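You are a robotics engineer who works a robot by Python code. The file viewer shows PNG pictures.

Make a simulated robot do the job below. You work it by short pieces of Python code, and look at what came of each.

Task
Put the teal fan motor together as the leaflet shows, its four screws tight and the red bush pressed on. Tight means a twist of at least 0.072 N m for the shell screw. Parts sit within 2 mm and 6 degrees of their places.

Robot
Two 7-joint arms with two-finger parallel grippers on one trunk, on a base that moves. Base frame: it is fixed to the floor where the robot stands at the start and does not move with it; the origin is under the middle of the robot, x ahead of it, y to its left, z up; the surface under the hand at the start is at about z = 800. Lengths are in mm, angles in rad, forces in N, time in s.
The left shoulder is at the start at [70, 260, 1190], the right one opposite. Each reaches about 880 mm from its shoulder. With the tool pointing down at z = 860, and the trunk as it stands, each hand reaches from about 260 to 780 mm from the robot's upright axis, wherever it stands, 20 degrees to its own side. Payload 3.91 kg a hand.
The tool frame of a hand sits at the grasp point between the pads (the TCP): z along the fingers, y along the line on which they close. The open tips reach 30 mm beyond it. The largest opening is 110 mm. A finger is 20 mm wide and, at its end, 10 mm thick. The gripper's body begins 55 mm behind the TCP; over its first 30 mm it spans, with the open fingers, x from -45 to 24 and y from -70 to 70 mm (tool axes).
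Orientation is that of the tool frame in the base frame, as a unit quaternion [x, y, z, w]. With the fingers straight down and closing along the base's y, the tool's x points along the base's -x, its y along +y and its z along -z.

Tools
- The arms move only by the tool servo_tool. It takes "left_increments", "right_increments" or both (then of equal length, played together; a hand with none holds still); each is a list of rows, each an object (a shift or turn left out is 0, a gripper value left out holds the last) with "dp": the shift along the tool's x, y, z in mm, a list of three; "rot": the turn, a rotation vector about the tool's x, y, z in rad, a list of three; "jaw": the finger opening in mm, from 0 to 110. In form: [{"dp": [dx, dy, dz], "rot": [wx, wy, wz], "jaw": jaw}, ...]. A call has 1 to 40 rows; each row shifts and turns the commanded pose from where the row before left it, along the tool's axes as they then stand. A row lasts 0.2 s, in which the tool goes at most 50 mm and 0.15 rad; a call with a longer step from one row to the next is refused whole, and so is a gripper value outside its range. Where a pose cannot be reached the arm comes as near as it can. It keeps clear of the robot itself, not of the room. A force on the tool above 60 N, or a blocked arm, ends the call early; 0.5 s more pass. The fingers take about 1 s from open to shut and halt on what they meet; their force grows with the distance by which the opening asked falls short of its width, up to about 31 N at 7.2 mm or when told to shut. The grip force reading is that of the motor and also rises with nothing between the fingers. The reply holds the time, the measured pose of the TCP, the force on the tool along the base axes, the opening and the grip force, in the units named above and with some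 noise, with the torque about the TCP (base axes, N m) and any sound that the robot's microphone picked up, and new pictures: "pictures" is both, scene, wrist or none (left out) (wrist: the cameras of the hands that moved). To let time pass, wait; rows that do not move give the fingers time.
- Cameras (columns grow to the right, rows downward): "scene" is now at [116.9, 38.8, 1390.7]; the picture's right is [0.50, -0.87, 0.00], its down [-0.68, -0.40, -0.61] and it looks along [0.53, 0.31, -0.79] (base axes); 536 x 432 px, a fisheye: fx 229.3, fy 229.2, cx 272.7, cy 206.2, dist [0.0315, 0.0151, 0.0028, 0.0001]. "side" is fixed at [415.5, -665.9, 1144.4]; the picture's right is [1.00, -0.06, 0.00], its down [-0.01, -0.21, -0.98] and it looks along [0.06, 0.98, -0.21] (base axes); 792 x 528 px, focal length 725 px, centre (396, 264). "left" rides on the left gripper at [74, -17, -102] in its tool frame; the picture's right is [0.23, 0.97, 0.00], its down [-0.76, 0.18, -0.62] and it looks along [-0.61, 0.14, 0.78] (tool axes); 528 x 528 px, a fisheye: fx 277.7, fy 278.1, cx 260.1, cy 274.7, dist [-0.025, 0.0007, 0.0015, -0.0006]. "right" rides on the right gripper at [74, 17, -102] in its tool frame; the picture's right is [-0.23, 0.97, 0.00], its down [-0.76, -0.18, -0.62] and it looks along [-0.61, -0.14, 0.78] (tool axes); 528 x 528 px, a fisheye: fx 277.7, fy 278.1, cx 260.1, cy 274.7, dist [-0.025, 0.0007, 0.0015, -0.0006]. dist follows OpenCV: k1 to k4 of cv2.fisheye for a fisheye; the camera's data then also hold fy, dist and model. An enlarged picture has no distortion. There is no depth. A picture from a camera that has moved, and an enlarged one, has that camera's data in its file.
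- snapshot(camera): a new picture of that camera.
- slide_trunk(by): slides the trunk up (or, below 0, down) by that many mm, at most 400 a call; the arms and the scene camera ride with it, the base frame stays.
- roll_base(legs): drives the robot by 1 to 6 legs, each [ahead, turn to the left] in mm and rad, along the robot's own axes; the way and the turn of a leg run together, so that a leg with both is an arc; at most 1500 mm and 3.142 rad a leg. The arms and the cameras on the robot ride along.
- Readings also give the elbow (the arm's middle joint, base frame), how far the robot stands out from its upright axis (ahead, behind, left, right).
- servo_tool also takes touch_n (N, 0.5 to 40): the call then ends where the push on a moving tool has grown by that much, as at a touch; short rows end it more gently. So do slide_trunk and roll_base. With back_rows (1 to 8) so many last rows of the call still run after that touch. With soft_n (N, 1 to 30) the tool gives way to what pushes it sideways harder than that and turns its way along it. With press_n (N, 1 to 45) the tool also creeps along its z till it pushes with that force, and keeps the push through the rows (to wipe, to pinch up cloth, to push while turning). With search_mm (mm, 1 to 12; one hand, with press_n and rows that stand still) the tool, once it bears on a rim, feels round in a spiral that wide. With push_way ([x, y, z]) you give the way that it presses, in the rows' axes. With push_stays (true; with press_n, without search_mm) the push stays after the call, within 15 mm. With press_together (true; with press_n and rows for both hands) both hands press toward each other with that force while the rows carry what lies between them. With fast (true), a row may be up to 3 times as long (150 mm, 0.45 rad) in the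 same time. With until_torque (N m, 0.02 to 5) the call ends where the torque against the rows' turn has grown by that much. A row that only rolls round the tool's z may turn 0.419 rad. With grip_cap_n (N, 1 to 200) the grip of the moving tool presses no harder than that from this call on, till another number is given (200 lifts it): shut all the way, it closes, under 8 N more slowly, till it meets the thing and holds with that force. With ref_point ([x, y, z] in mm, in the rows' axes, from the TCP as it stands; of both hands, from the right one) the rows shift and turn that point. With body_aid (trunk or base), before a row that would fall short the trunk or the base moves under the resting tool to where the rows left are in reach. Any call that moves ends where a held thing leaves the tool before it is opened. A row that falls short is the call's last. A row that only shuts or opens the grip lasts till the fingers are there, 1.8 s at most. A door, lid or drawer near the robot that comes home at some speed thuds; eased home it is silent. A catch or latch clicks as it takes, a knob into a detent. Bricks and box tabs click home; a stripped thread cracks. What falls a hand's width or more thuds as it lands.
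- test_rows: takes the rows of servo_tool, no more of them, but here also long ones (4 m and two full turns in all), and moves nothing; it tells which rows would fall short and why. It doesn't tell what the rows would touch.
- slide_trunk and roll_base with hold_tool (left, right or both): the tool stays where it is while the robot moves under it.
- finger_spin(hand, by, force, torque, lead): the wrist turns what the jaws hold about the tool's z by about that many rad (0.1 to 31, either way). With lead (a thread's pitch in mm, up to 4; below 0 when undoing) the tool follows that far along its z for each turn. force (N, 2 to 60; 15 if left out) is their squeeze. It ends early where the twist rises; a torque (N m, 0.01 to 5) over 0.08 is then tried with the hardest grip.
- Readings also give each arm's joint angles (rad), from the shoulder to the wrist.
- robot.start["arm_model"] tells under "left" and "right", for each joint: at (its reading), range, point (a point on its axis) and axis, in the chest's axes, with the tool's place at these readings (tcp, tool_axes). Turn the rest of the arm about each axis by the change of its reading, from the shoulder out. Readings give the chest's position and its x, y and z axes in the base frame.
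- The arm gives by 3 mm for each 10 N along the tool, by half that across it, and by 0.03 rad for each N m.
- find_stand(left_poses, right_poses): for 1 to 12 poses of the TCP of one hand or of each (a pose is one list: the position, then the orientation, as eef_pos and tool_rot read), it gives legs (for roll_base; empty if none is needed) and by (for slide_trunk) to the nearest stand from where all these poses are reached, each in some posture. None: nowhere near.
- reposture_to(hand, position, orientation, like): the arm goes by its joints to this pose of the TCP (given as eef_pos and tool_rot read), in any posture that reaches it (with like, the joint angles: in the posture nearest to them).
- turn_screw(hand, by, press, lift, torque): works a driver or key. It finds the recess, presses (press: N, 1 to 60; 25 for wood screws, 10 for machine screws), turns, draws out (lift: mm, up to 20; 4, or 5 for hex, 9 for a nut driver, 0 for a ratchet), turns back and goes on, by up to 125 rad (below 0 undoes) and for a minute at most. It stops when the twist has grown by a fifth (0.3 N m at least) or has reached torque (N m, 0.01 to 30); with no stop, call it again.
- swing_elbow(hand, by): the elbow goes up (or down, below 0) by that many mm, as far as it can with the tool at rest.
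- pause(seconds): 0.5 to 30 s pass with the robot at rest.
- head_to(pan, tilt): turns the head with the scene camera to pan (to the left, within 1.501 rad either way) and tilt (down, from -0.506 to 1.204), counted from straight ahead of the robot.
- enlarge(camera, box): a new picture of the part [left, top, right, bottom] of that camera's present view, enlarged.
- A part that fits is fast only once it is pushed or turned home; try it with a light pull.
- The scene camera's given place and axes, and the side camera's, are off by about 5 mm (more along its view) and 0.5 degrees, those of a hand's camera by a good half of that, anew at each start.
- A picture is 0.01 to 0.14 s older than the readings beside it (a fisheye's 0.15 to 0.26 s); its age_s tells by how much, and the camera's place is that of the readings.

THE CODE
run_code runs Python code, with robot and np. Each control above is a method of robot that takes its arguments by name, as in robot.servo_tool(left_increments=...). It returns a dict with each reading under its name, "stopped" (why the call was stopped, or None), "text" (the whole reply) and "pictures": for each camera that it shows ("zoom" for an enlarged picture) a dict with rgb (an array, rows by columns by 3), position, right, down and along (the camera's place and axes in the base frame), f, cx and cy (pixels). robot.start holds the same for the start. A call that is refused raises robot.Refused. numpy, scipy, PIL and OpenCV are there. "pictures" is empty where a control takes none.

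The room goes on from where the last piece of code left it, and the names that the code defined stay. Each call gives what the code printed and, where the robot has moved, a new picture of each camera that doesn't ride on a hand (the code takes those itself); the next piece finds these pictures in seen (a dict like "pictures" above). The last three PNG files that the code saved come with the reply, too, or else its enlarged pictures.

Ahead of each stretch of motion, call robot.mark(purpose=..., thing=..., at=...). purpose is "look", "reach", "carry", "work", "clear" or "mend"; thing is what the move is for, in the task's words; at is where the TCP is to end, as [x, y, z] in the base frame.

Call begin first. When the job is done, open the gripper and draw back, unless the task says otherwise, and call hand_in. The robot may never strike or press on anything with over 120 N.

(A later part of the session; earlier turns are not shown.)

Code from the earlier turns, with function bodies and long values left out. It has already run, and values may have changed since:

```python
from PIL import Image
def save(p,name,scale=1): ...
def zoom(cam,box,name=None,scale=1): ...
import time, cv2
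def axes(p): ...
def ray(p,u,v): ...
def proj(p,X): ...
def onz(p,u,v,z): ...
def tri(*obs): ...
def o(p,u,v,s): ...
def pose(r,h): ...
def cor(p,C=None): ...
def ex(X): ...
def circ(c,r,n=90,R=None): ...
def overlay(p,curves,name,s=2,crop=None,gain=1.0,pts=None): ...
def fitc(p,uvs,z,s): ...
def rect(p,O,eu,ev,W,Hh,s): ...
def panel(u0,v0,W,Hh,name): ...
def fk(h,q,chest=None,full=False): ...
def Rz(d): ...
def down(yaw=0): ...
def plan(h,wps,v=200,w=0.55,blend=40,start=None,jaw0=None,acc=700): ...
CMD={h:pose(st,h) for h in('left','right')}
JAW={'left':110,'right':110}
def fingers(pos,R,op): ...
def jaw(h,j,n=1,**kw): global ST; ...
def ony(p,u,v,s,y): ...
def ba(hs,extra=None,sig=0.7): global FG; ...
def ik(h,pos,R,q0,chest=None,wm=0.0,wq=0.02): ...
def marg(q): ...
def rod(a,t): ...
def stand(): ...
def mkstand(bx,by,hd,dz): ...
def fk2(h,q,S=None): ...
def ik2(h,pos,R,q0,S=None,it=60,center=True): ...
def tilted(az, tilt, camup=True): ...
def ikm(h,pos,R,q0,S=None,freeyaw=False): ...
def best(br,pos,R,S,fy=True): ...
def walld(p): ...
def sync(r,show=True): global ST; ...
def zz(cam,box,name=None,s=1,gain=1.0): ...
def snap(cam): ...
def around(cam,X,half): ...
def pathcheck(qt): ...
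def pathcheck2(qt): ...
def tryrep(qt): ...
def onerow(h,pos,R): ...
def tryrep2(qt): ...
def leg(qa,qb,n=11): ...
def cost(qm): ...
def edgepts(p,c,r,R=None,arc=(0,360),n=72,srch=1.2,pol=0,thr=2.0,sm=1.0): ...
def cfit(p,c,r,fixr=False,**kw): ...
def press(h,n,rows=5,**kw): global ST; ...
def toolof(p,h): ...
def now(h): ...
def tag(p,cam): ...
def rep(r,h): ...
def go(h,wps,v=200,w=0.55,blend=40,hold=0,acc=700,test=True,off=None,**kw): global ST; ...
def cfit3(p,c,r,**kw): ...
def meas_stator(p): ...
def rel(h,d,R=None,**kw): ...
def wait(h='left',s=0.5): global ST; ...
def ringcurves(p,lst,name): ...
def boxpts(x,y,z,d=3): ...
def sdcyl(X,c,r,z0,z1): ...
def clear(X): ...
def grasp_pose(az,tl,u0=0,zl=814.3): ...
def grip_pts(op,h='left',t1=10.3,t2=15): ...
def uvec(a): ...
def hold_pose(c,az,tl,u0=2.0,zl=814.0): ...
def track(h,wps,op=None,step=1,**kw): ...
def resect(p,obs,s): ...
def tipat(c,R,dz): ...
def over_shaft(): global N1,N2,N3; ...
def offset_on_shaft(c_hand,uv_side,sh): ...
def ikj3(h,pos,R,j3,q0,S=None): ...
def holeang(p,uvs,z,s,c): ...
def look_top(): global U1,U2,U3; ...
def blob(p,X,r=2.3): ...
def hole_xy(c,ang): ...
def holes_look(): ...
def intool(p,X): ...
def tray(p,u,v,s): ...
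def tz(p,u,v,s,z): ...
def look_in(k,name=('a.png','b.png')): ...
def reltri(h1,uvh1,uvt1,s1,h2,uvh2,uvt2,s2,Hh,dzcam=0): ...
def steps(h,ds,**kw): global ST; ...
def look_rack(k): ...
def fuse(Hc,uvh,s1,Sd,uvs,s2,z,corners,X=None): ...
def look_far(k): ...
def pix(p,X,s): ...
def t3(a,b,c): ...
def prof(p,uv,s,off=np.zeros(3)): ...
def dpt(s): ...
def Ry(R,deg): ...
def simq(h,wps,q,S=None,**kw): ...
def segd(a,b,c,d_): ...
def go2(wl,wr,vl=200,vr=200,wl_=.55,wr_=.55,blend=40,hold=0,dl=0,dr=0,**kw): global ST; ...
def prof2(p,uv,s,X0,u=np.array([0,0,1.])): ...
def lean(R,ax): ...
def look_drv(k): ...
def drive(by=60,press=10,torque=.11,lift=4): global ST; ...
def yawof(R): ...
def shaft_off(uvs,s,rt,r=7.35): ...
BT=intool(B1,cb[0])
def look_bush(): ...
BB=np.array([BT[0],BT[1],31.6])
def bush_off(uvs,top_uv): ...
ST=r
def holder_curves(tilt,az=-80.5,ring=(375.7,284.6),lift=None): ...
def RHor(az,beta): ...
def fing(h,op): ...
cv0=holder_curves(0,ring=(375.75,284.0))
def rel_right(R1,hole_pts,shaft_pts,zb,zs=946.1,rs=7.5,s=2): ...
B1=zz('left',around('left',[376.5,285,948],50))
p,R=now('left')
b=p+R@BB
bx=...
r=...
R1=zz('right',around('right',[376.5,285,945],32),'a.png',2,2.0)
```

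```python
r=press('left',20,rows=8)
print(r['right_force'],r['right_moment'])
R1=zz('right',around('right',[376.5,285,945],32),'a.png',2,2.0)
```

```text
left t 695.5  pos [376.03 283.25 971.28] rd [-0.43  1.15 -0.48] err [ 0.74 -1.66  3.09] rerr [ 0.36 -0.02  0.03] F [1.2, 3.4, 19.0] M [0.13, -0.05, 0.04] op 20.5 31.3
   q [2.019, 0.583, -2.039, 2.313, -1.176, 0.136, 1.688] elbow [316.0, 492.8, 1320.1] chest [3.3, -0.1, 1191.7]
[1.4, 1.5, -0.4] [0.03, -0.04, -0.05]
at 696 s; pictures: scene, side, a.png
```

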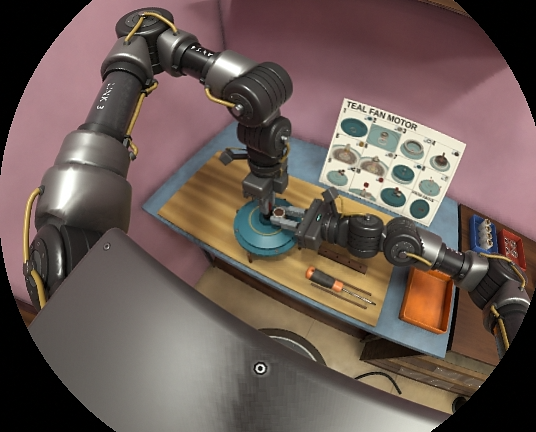

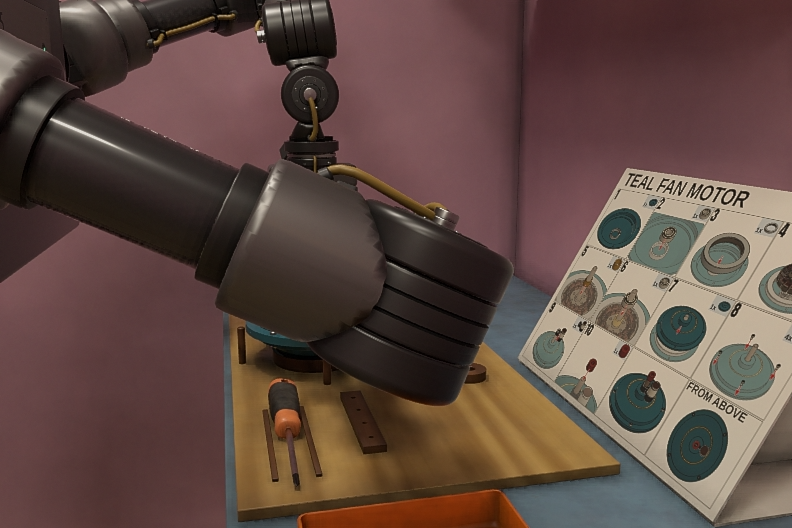

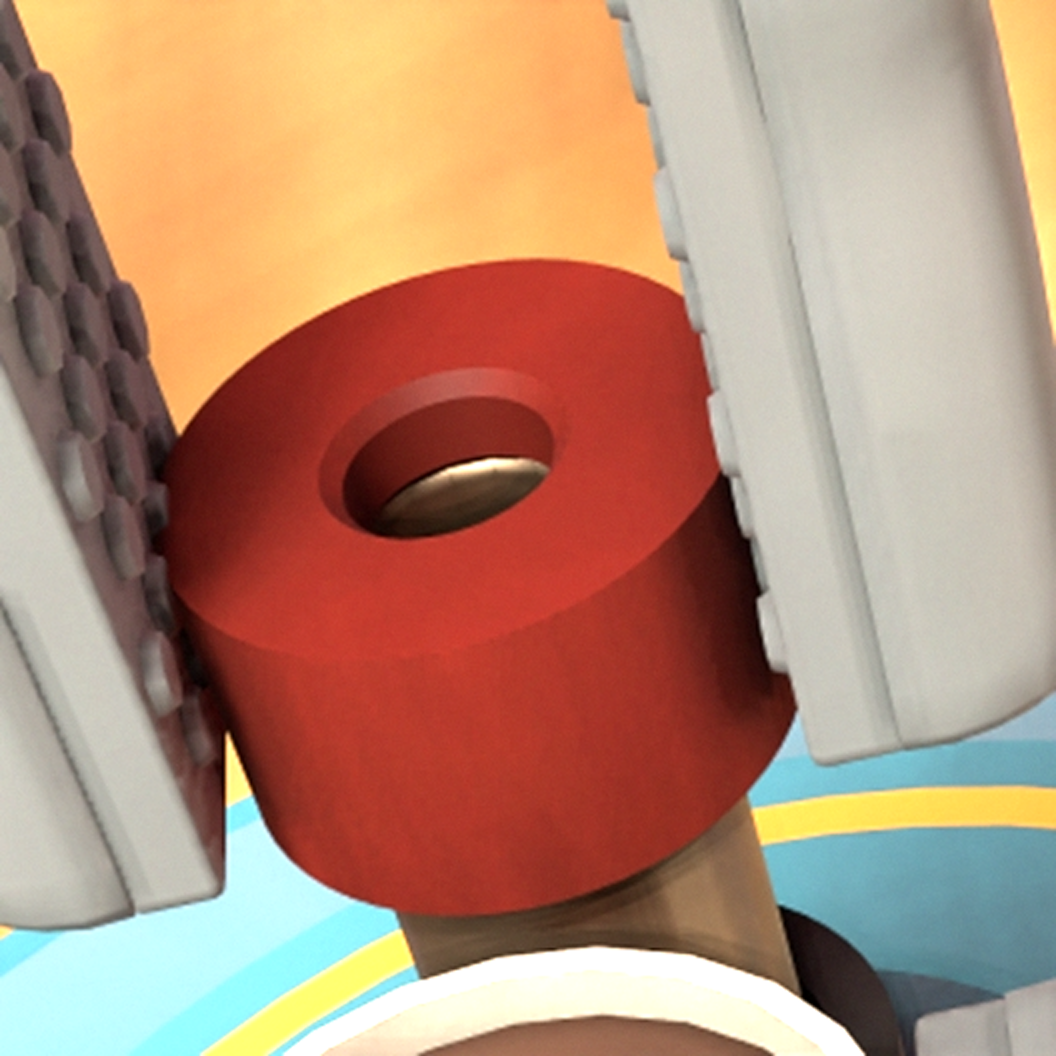

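```python
robot.mark(purpose='work',thing='red bush',at=[376.0,283.5,971.5])
def up(dz,dxy=(0,0),n=3):
    global ST
    R=CMD['left'][1]
    r=robot.servo_tool(left_increments=[{'dp':[float(x) for x in R.T@np.array([dxy[0],dxy[1],dz])]}]+[{'dp':[0,0,0]}]*n);ST=r
    print(dz,'t',r['time_s'],'pos',r['left_eef_pos'],'F',r['left_force'],'right F',r['right_force'],[l for l in r['text'].split('\n') if 'heard' in l or 'stopped' in l])
    return r
r=up(3.0,(0,0.3))
for i in range(8):
    f=r['left_force'][2]
    if 'heard' in r['text'] or f<-2.0: break
    r=up(float(np.clip((f+2.8)/3.2,0.4,2.5)))
R1=zz('right',around('right',[376.5,285,945],32),'a.png',2,2.0)
```

```text
3.0 t 696.4 pos [375.5, 284.8, 970.8] F [2.4, 1.5, 10.7] right F [0.9, 1.3, 0.7] []
2.5 t 697.3 pos [375.5, 285.1, 970.8] F [3.0, 0.3, 5.9] right F [0.1, 0.9, 0.6] []
2.5 t 698.2 pos [375.2, 284.0, 971.3] F [3.1, -0.7, -3.0] right F [-1.3, 0.7, -0.5] []
at 698 s; pictures: scene, side, a.png
```

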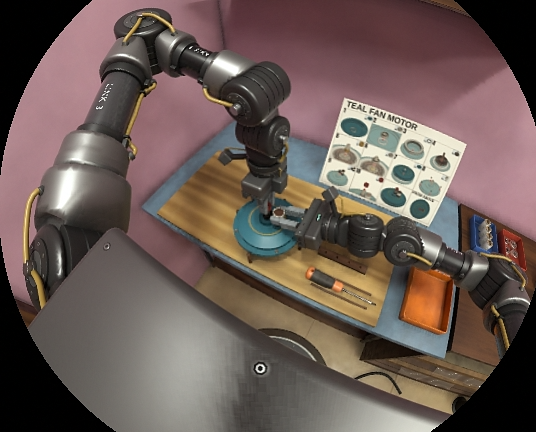

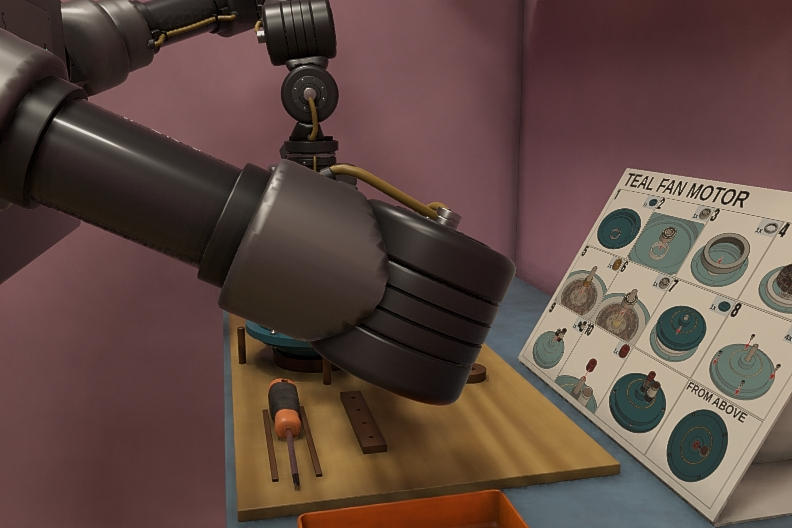

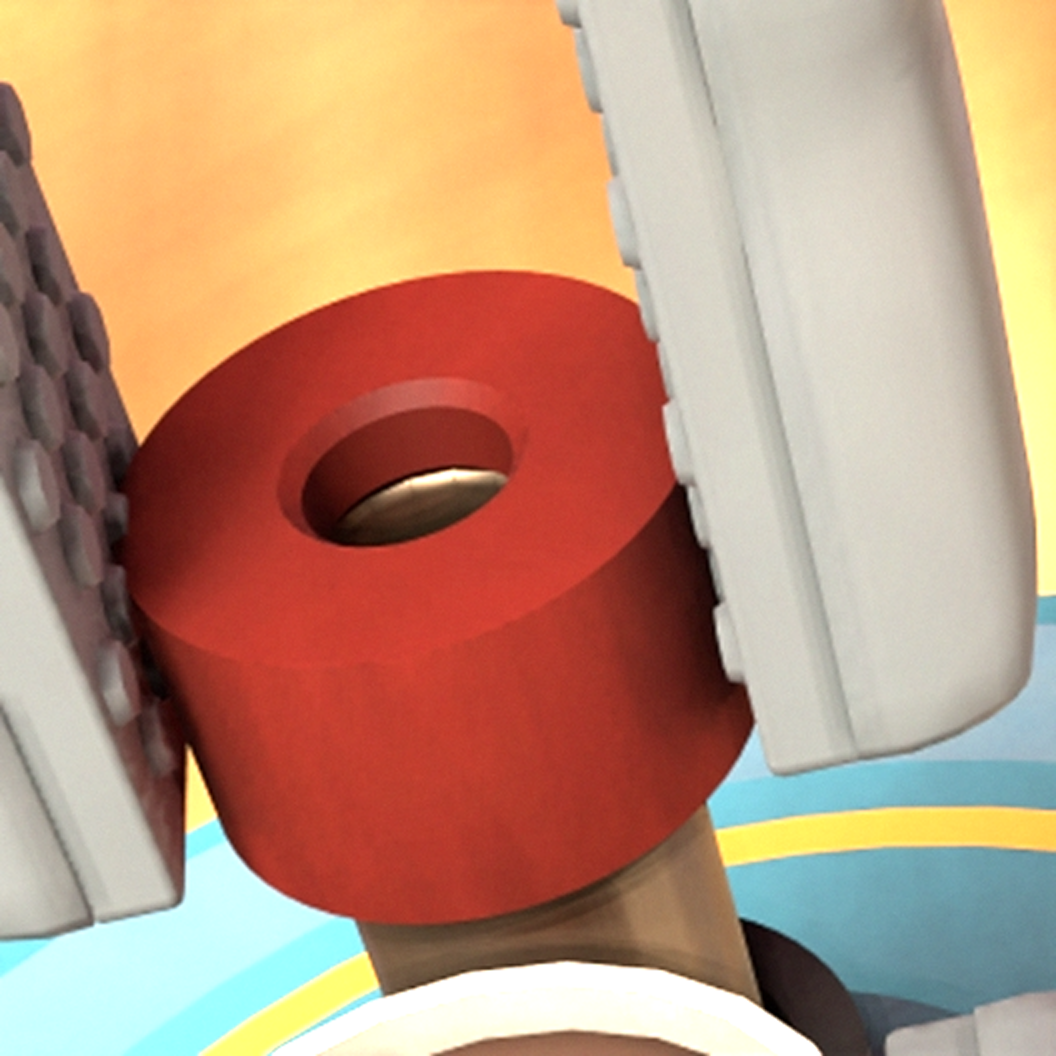

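```python
robot.mark(purpose='clear',thing='red bush',at=[372,320,1080])
R=CMD['left'][1]
r=robot.servo_tool(left_increments=[{'dp':[float(x) for x in R.T@np.array([0.4,0,-1.1])]},{'dp':[0,0,0]},{'jaw':38}]);ST=r;JAW['left']=38
rep(r,'left')
p,_=now('left')
r=go('left',[(p+[0,0,35],None,38),(np.array([372,320,1080.]),None,50)],v=130,hold=2)
print(r['right_force'],r['right_moment'])
R1=zz('right',around('right',[376.5,285,940],45),'a.png',2,2.0)
L1=zz('left',around('left',[378,275,920],40),'b.png',2,2.0)
Q=zz('scene',around('scene',[381,262,925],20))
overlay(Q,cv0,'c.png',s=2,gain=1.8)
```

```text
left t 699.3  pos [375.04 284.08 970.64] rd [0.26 0.02 0.46] err [-0.56 -0.32 -0.16] rerr [ 0.11  0.05 -0.02] F [-0.7, 0.3, 0.0] M [0.02, -0.02, 0.01] op 37.7 0.0
   q [2.018, 0.59, -2.035, 2.314, -1.176, 0.138, 1.686] elbow [313.8, 495.4, 1322.9] chest [4.5, 0.8, 1191.9]
left t 701.0  pos [ 374.14  318.03 1080.25] rd [-1.84 -0.93  0.85] err [ 2.14 -1.97  0.25] rerr [-0.02 -0.25 -0.04] F [0.3, -0.4, -0.4] M [-0.01, -0.03, 0.01] op 49.6 0.0
   q [2.309, 0.698, -2.0, 2.283, -1.258, 0.459, 1.557] elbow [238.9, 514.4, 1391.0] chest [4.6, 0.9, 1191.9]
[-0.5, 2.2, 1.8] [0.0, -0.06, -0.01]
at 701 s; pictures: scene, side, a.png, b.png, c.png
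```

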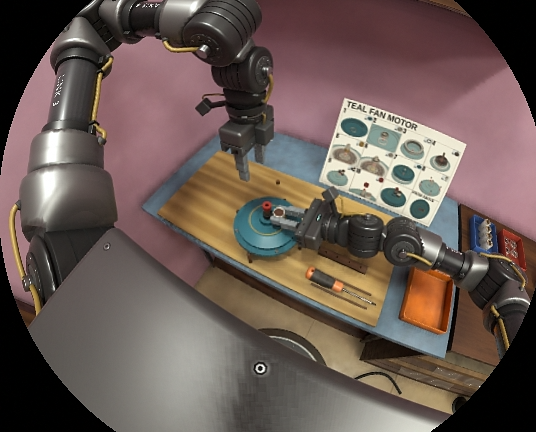

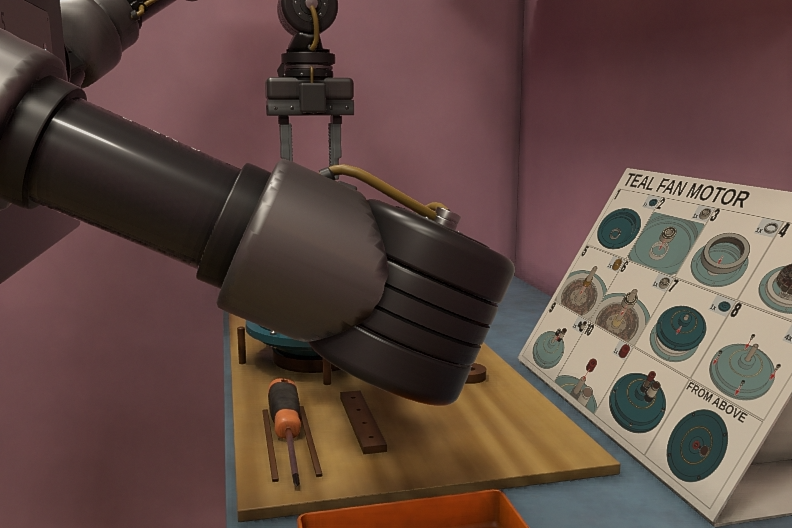

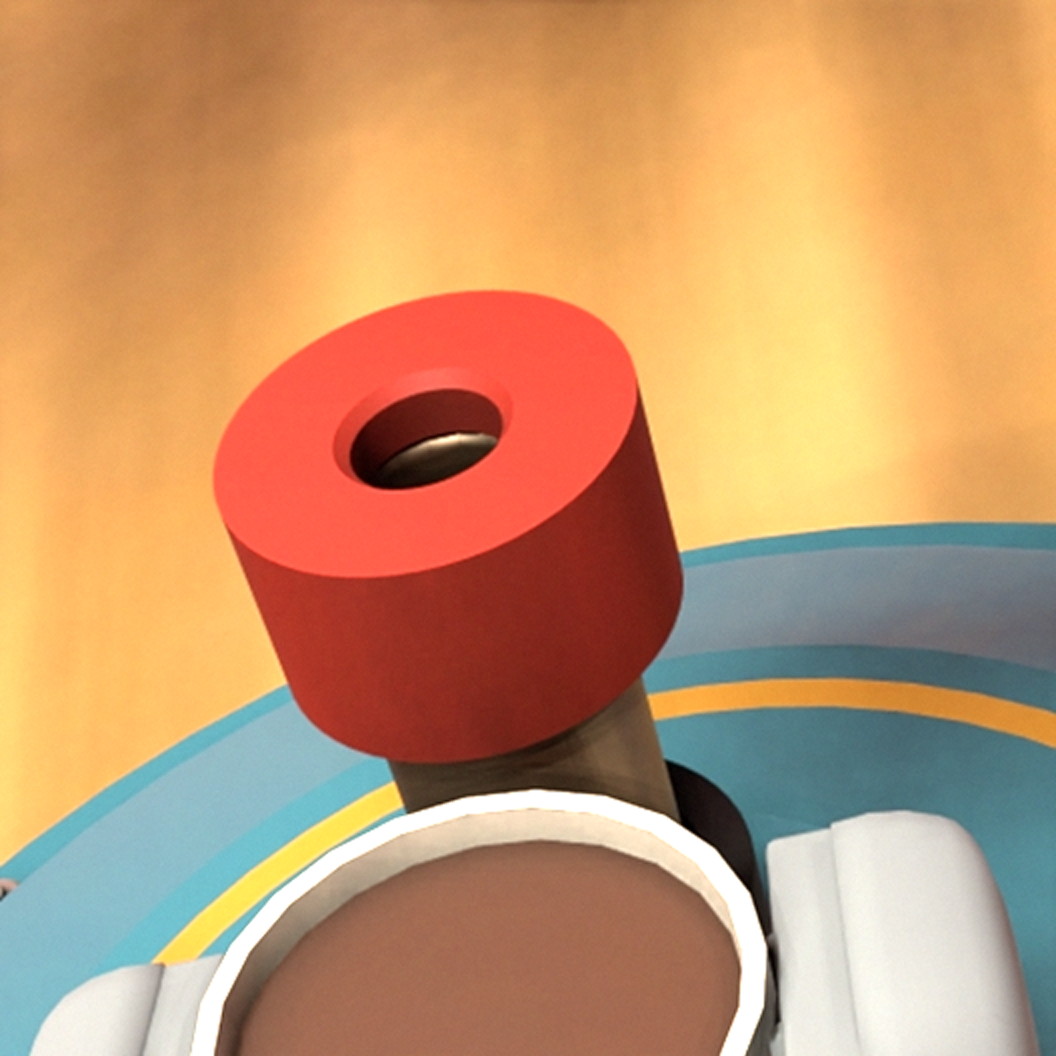

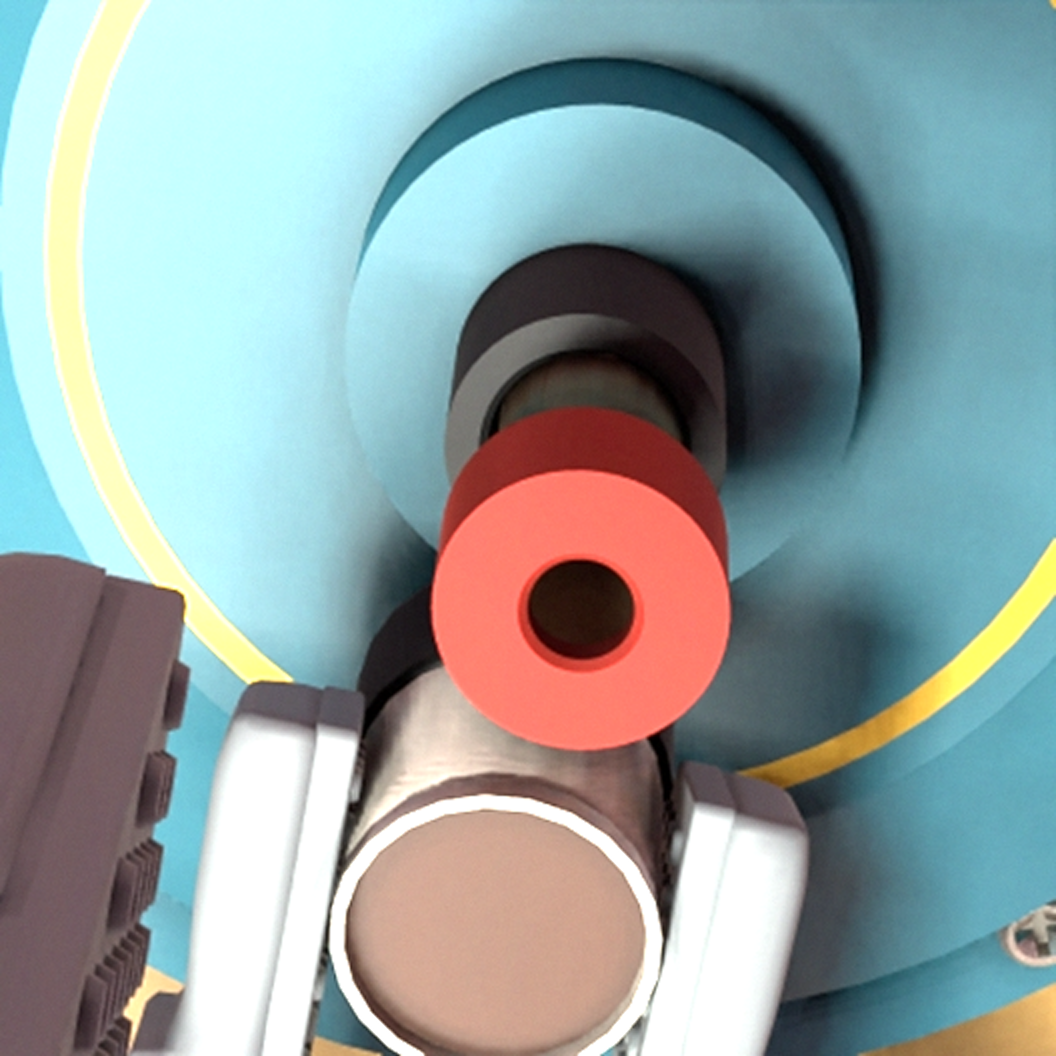

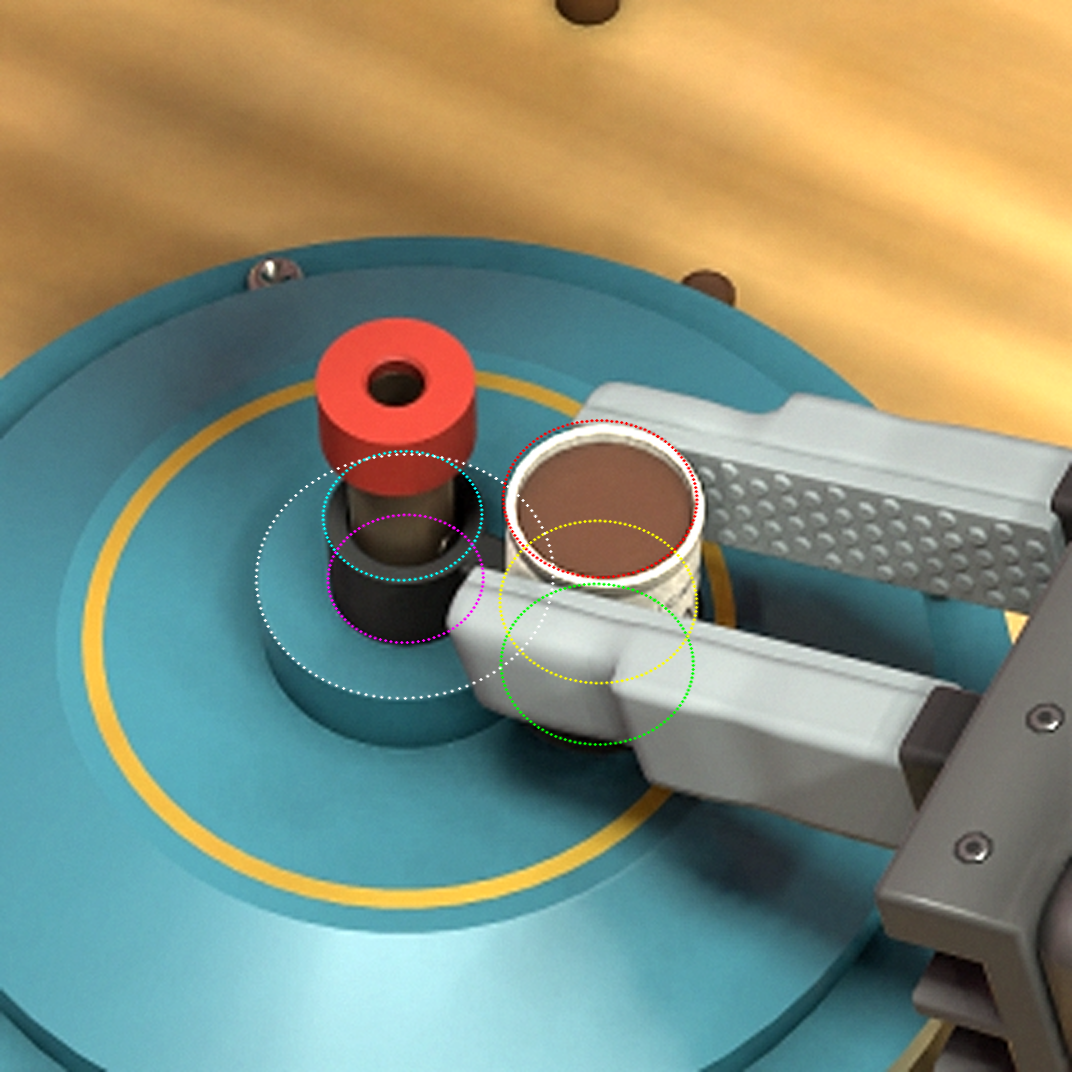

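```python
robot.mark(purpose='clear',thing='capacitor holder',at=[float(x) for x in now('right')[0]])
Lb=zz('left',around('left',[378,275,920],40)); Qb=zz('scene',around('scene',[381,268,925],16))
r=jaw('right',40,n=3)
La=zz('left',around('left',[378,275,920],40)); Qa=zz('scene',around('scene',[381,268,925],16))
def pair(A,B,name,g=1.8,s=1.5):
    im=np.clip(np.hstack([A['rgb'],B['rgb']])*g,0,255).astype(np.uint8); Image.fromarray(cv2.resize(im,None,fx=s,fy=s,interpolation=cv2.INTER_CUBIC)).save(name)
pair(Lb,La,'a.png');pair(Qb,Qa,'b.png')
overlay(Qa,cv0,'c.png',s=2,gain=1.8)
```

```text
right t 702.0  pos [382.01 234.22 936.13] rd [ 0.99 -0.12  0.97] err [-1.34 -0.6  -1.78] rerr [ 0.49  0.08 -0.42] F [0.7, -0.1, 0.8] M [0.02, 0.0, -0.03] op 40.0 0.0
   q [1.14, 0.211, -1.632, 1.826, -0.222, -0.148, -1.993] elbow [453.5, -247.5, 1033.7] chest [4.4, 0.7, 1191.9]
at 702 s; pictures: scene, side, a.png, b.png, c.png
```

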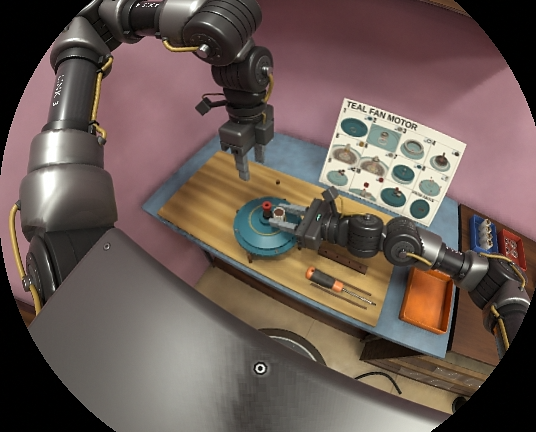

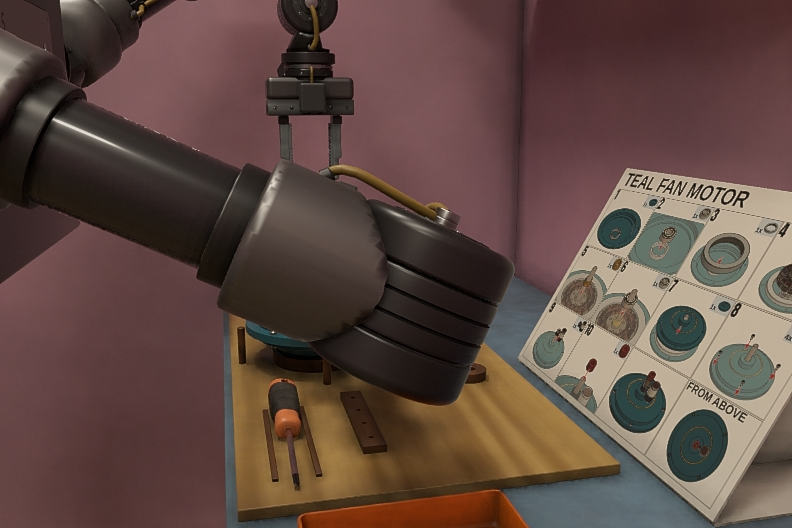

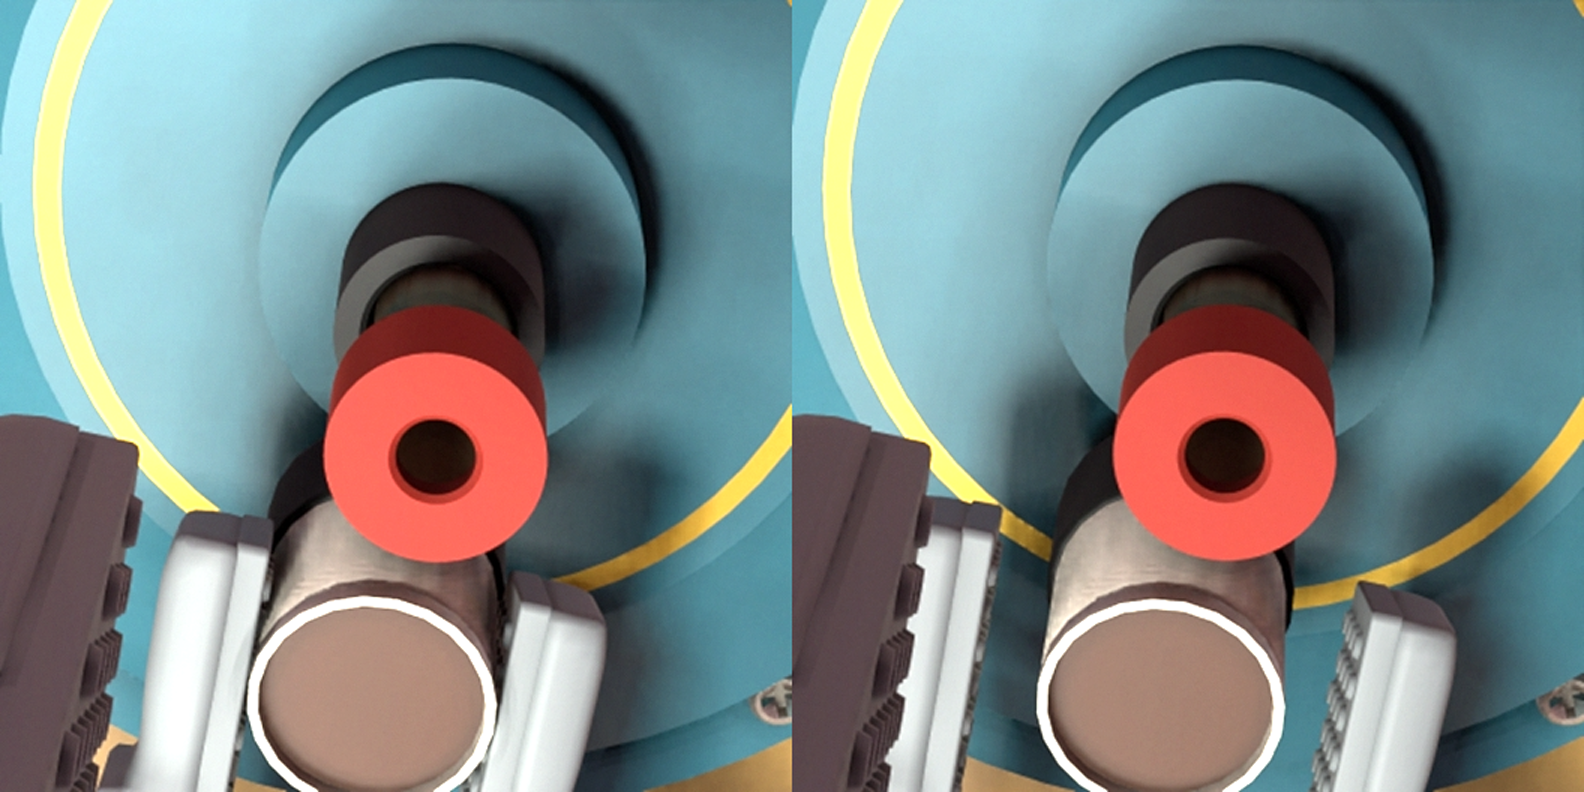

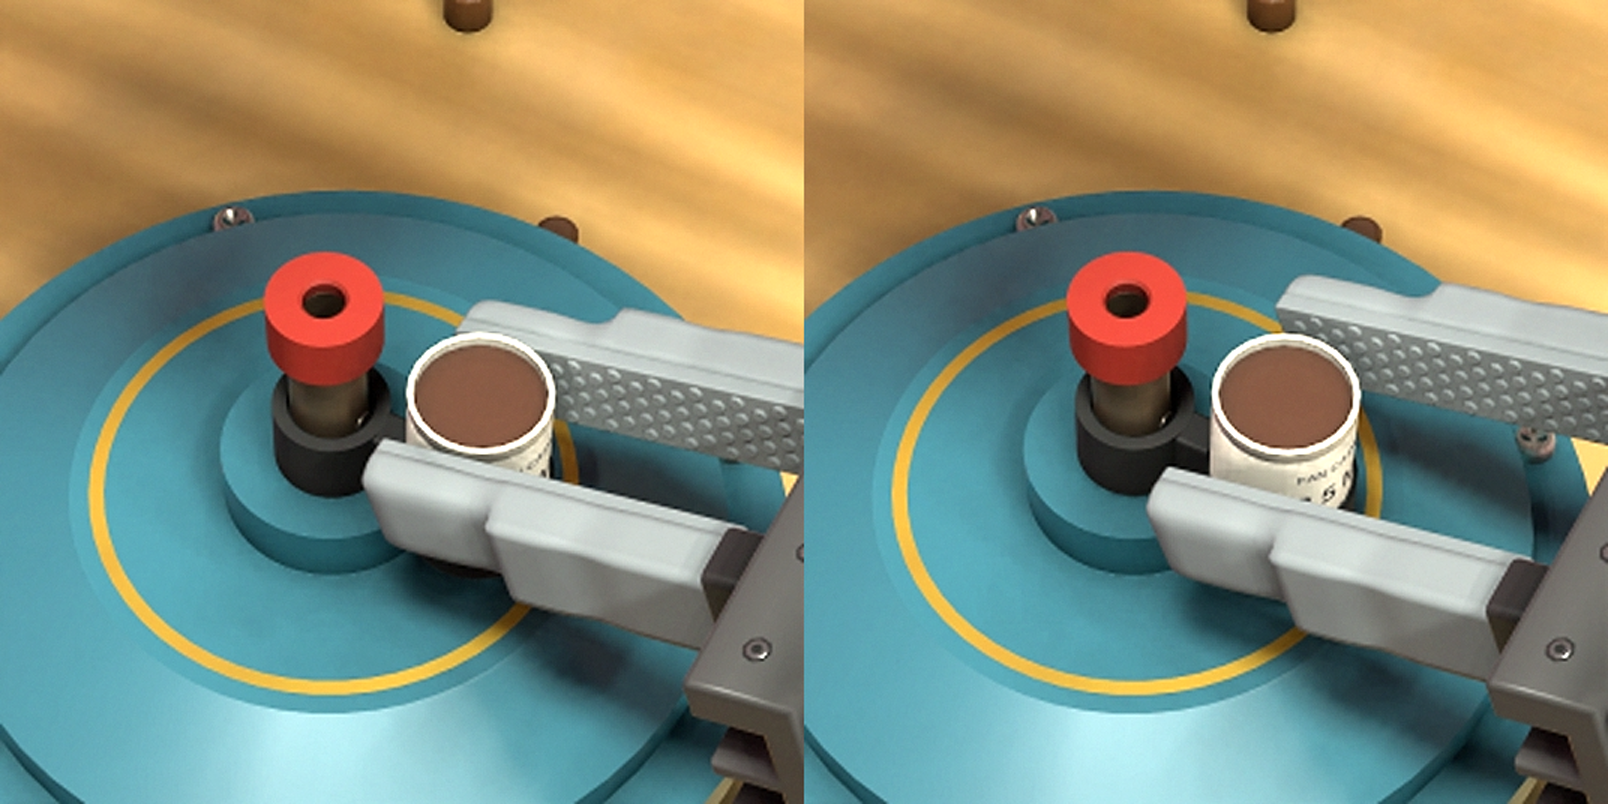

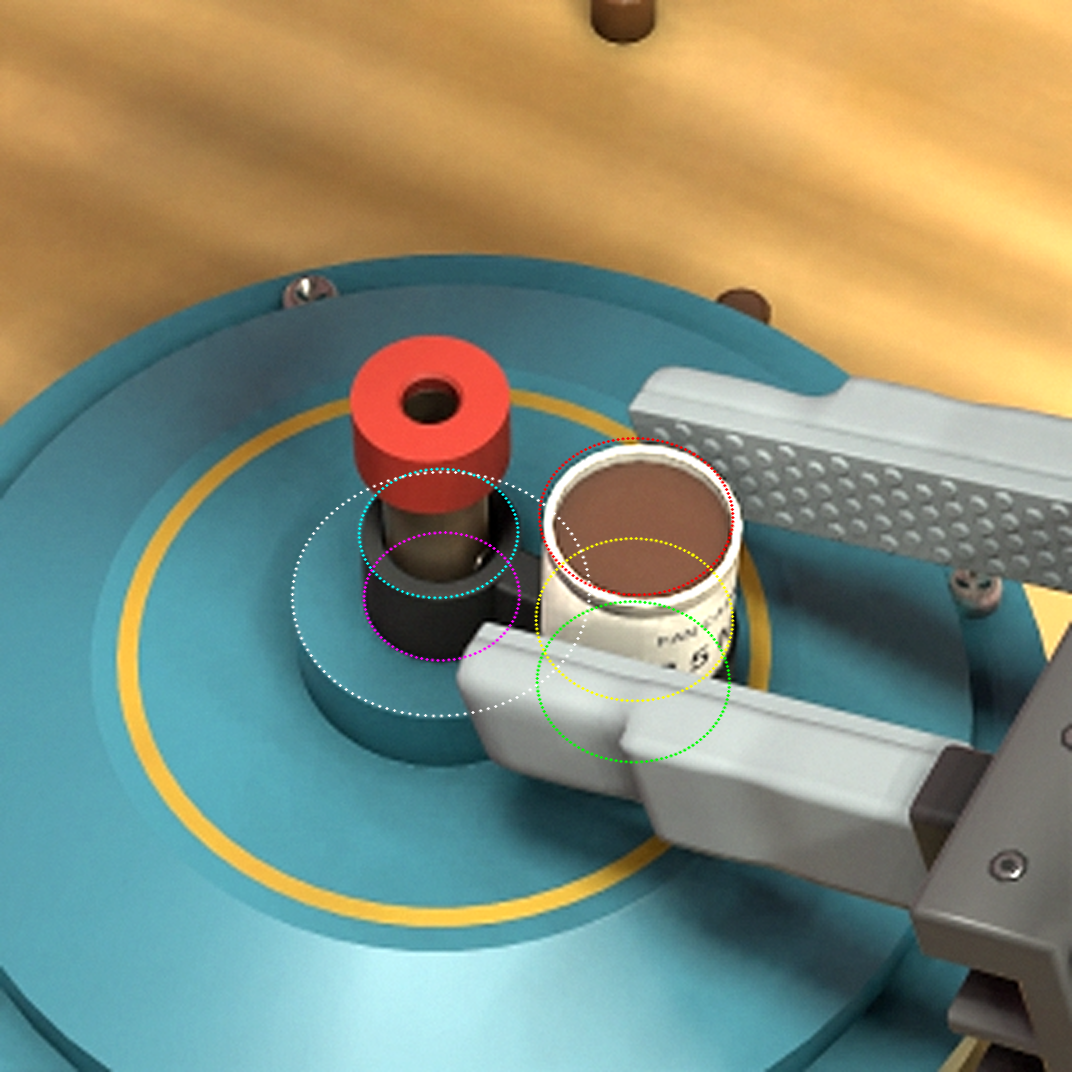

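```python
p,R=now('right')
robot.mark(purpose='clear',thing='capacitor holder',at=[395,50,1100])
r=go('right',[(p-R[:,2]*55,None,44),(p-R[:,2]*130+[0,0,45],RHor(99.5,35),46),(np.array([395,50,1100.]),RHor(99.5,62),46)],v=160,w=0.55,hold=2)
P=zz('side',[270,225,370,325]); overlay(P,cv0,'a.png',s=1.4,gain=2)
Qa=zz('scene',around('scene',[381,268,925],16)); overlay(Qa,cv0,'b.png',s=2,gain=1.8)
La2=zz('left',around('left',[378,275,920],40)); pair(La,La2,'c.png')
```

```text
right t 704.7  pos [ 393.35   47.85 1100.73] rd [ 0.55 -0.55 -0.03] err [-1.65 -2.15  0.73] rerr [ 0.43 -0.08 -0.34] F [-0.3, 0.8, 0.9] M [0.01, -0.01, 0.03] op 45.7 0.2
   q [1.979, 0.382, -1.564, 2.197, -0.977, 0.237, -1.169] elbow [454.0, -311.9, 1341.9] chest [3.8, 0.2, 1196.3]
at 705 s; pictures: scene, side, a.png, b.png, c.png
```

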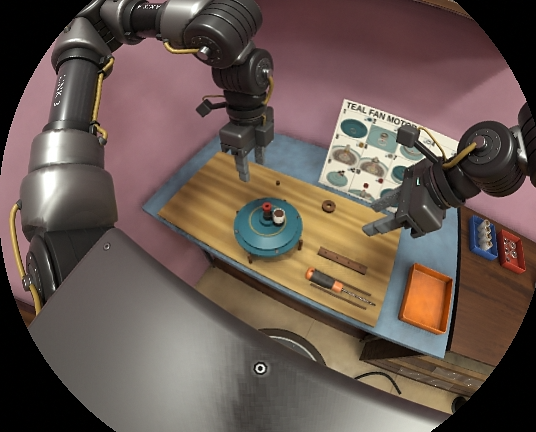

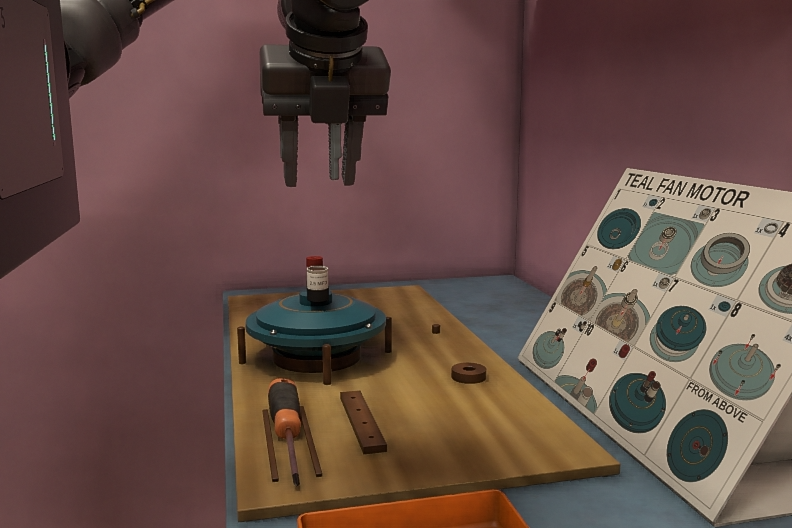

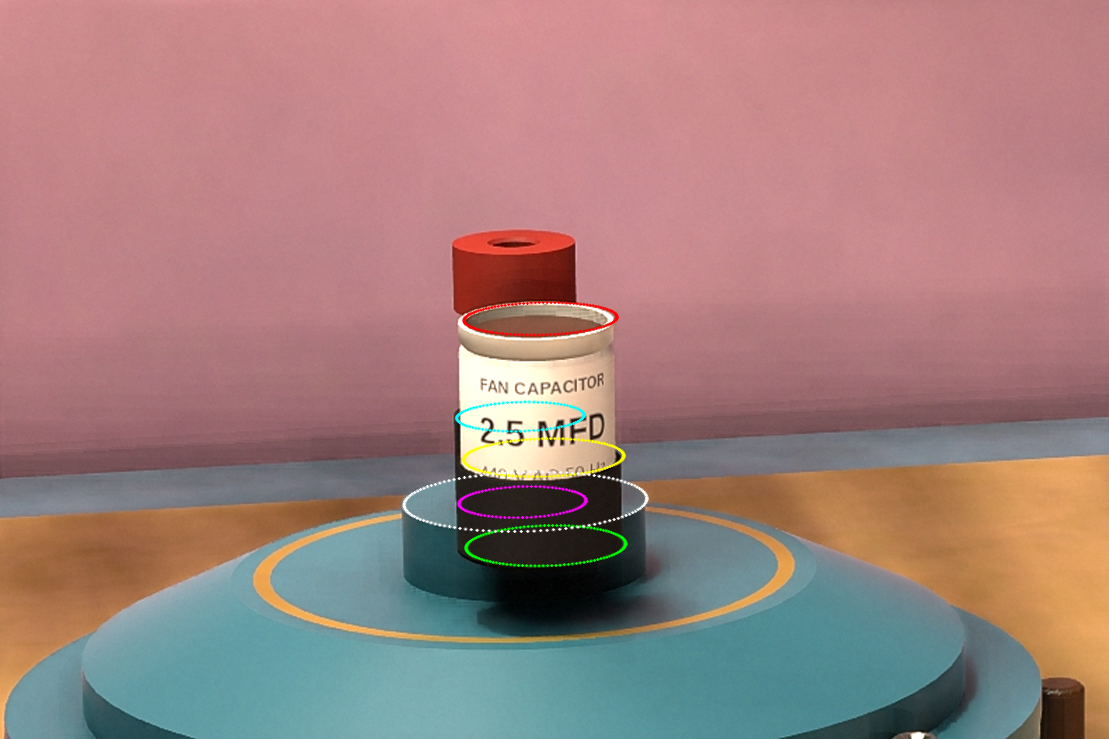

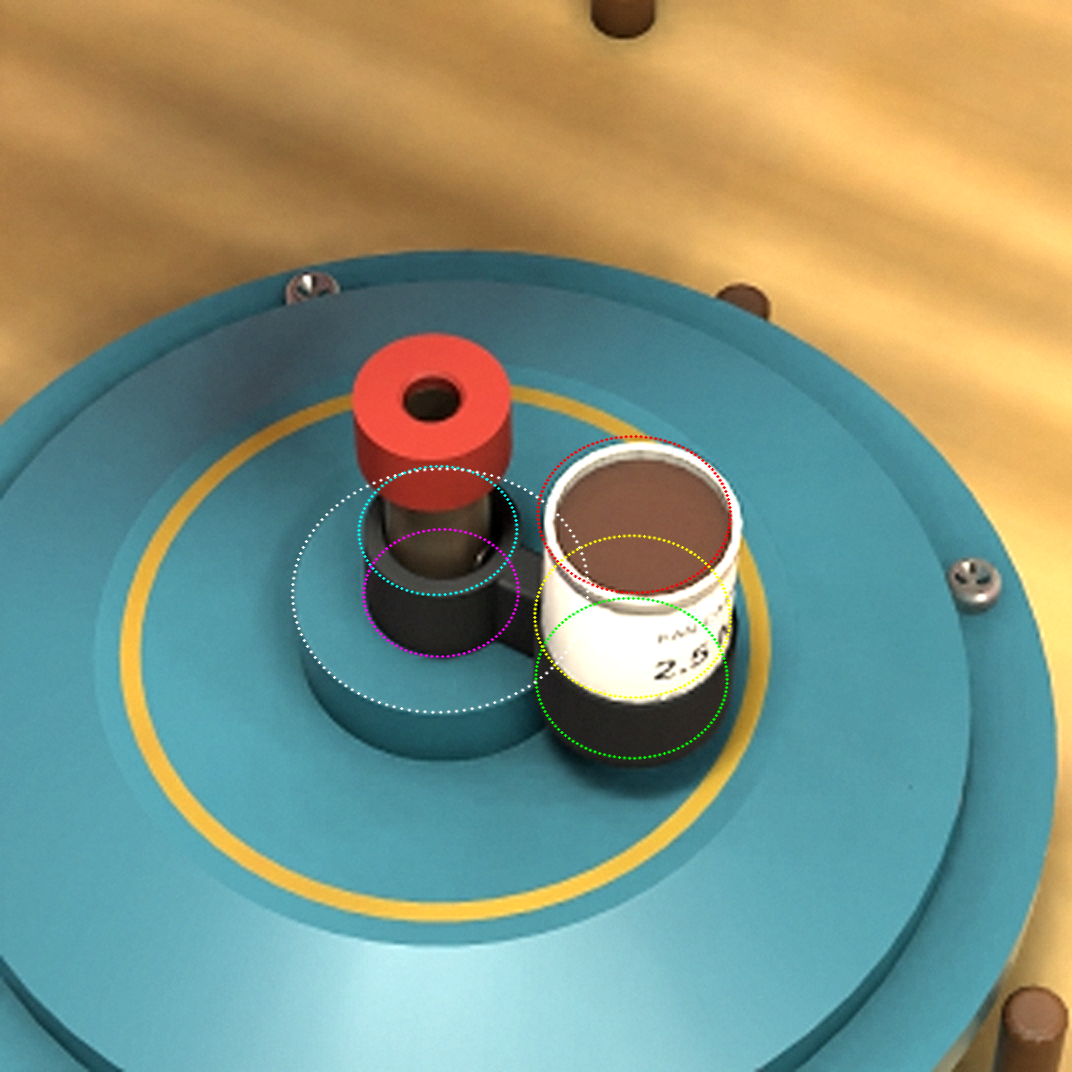

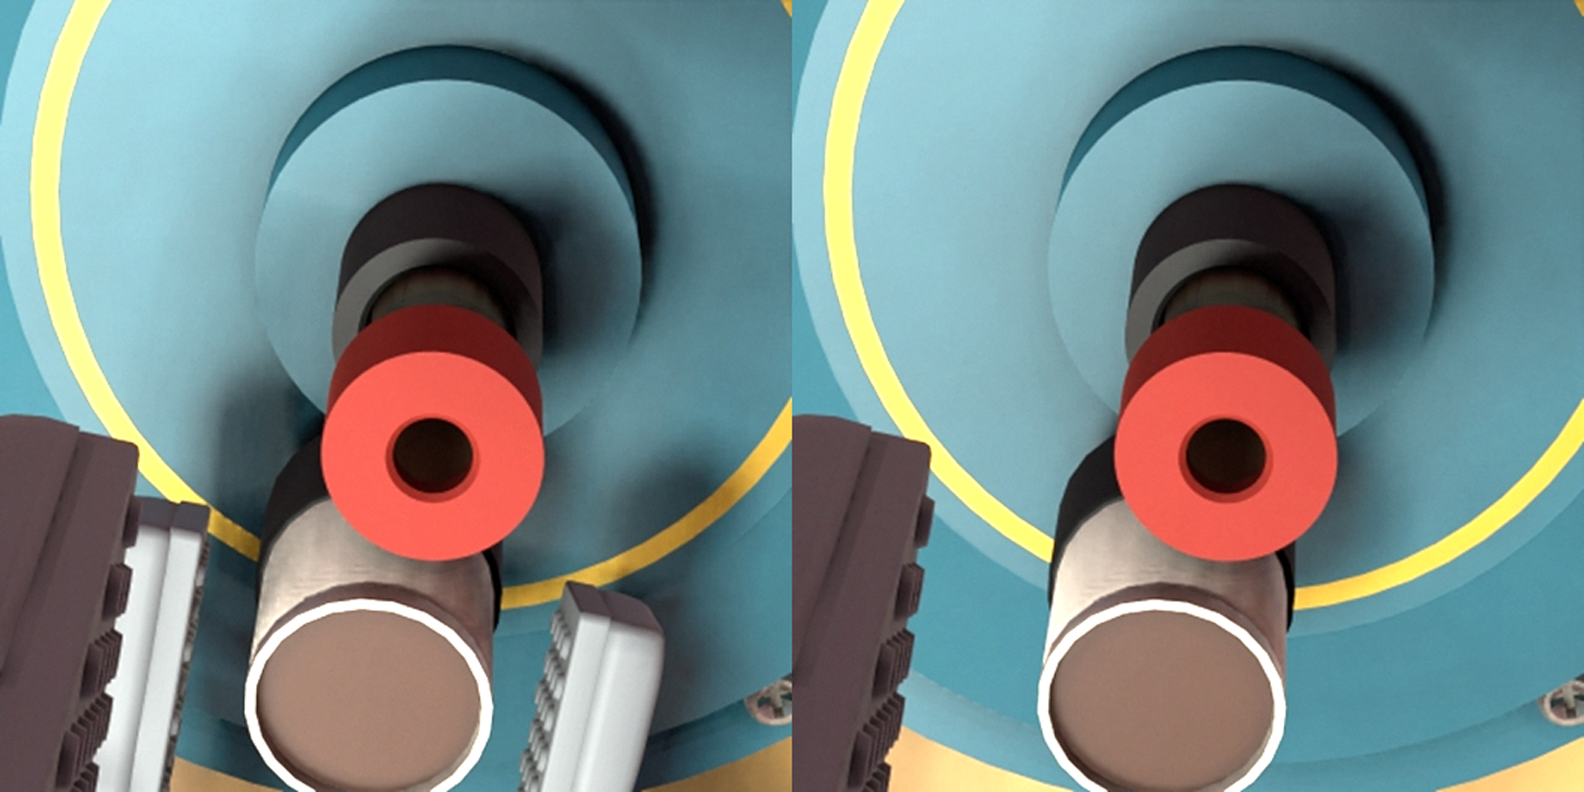

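```python
LA=zz('left',around('left',[378,272,922],46),'a.png',2,2.2)
RA=zz('right',around('right',[378,270,925],26),'b.png',2,2.2)
SA=zz('side',[285,248,350,313],'c.png',1.5,2.6)
print(LA['rgb'].shape,RA['rgb'].shape,SA['rgb'].shape)
```

```text
(528, 528, 3) (528, 528, 3) (528, 792, 3)
at 705 s; pictures: a.png, b.png, c.png
```

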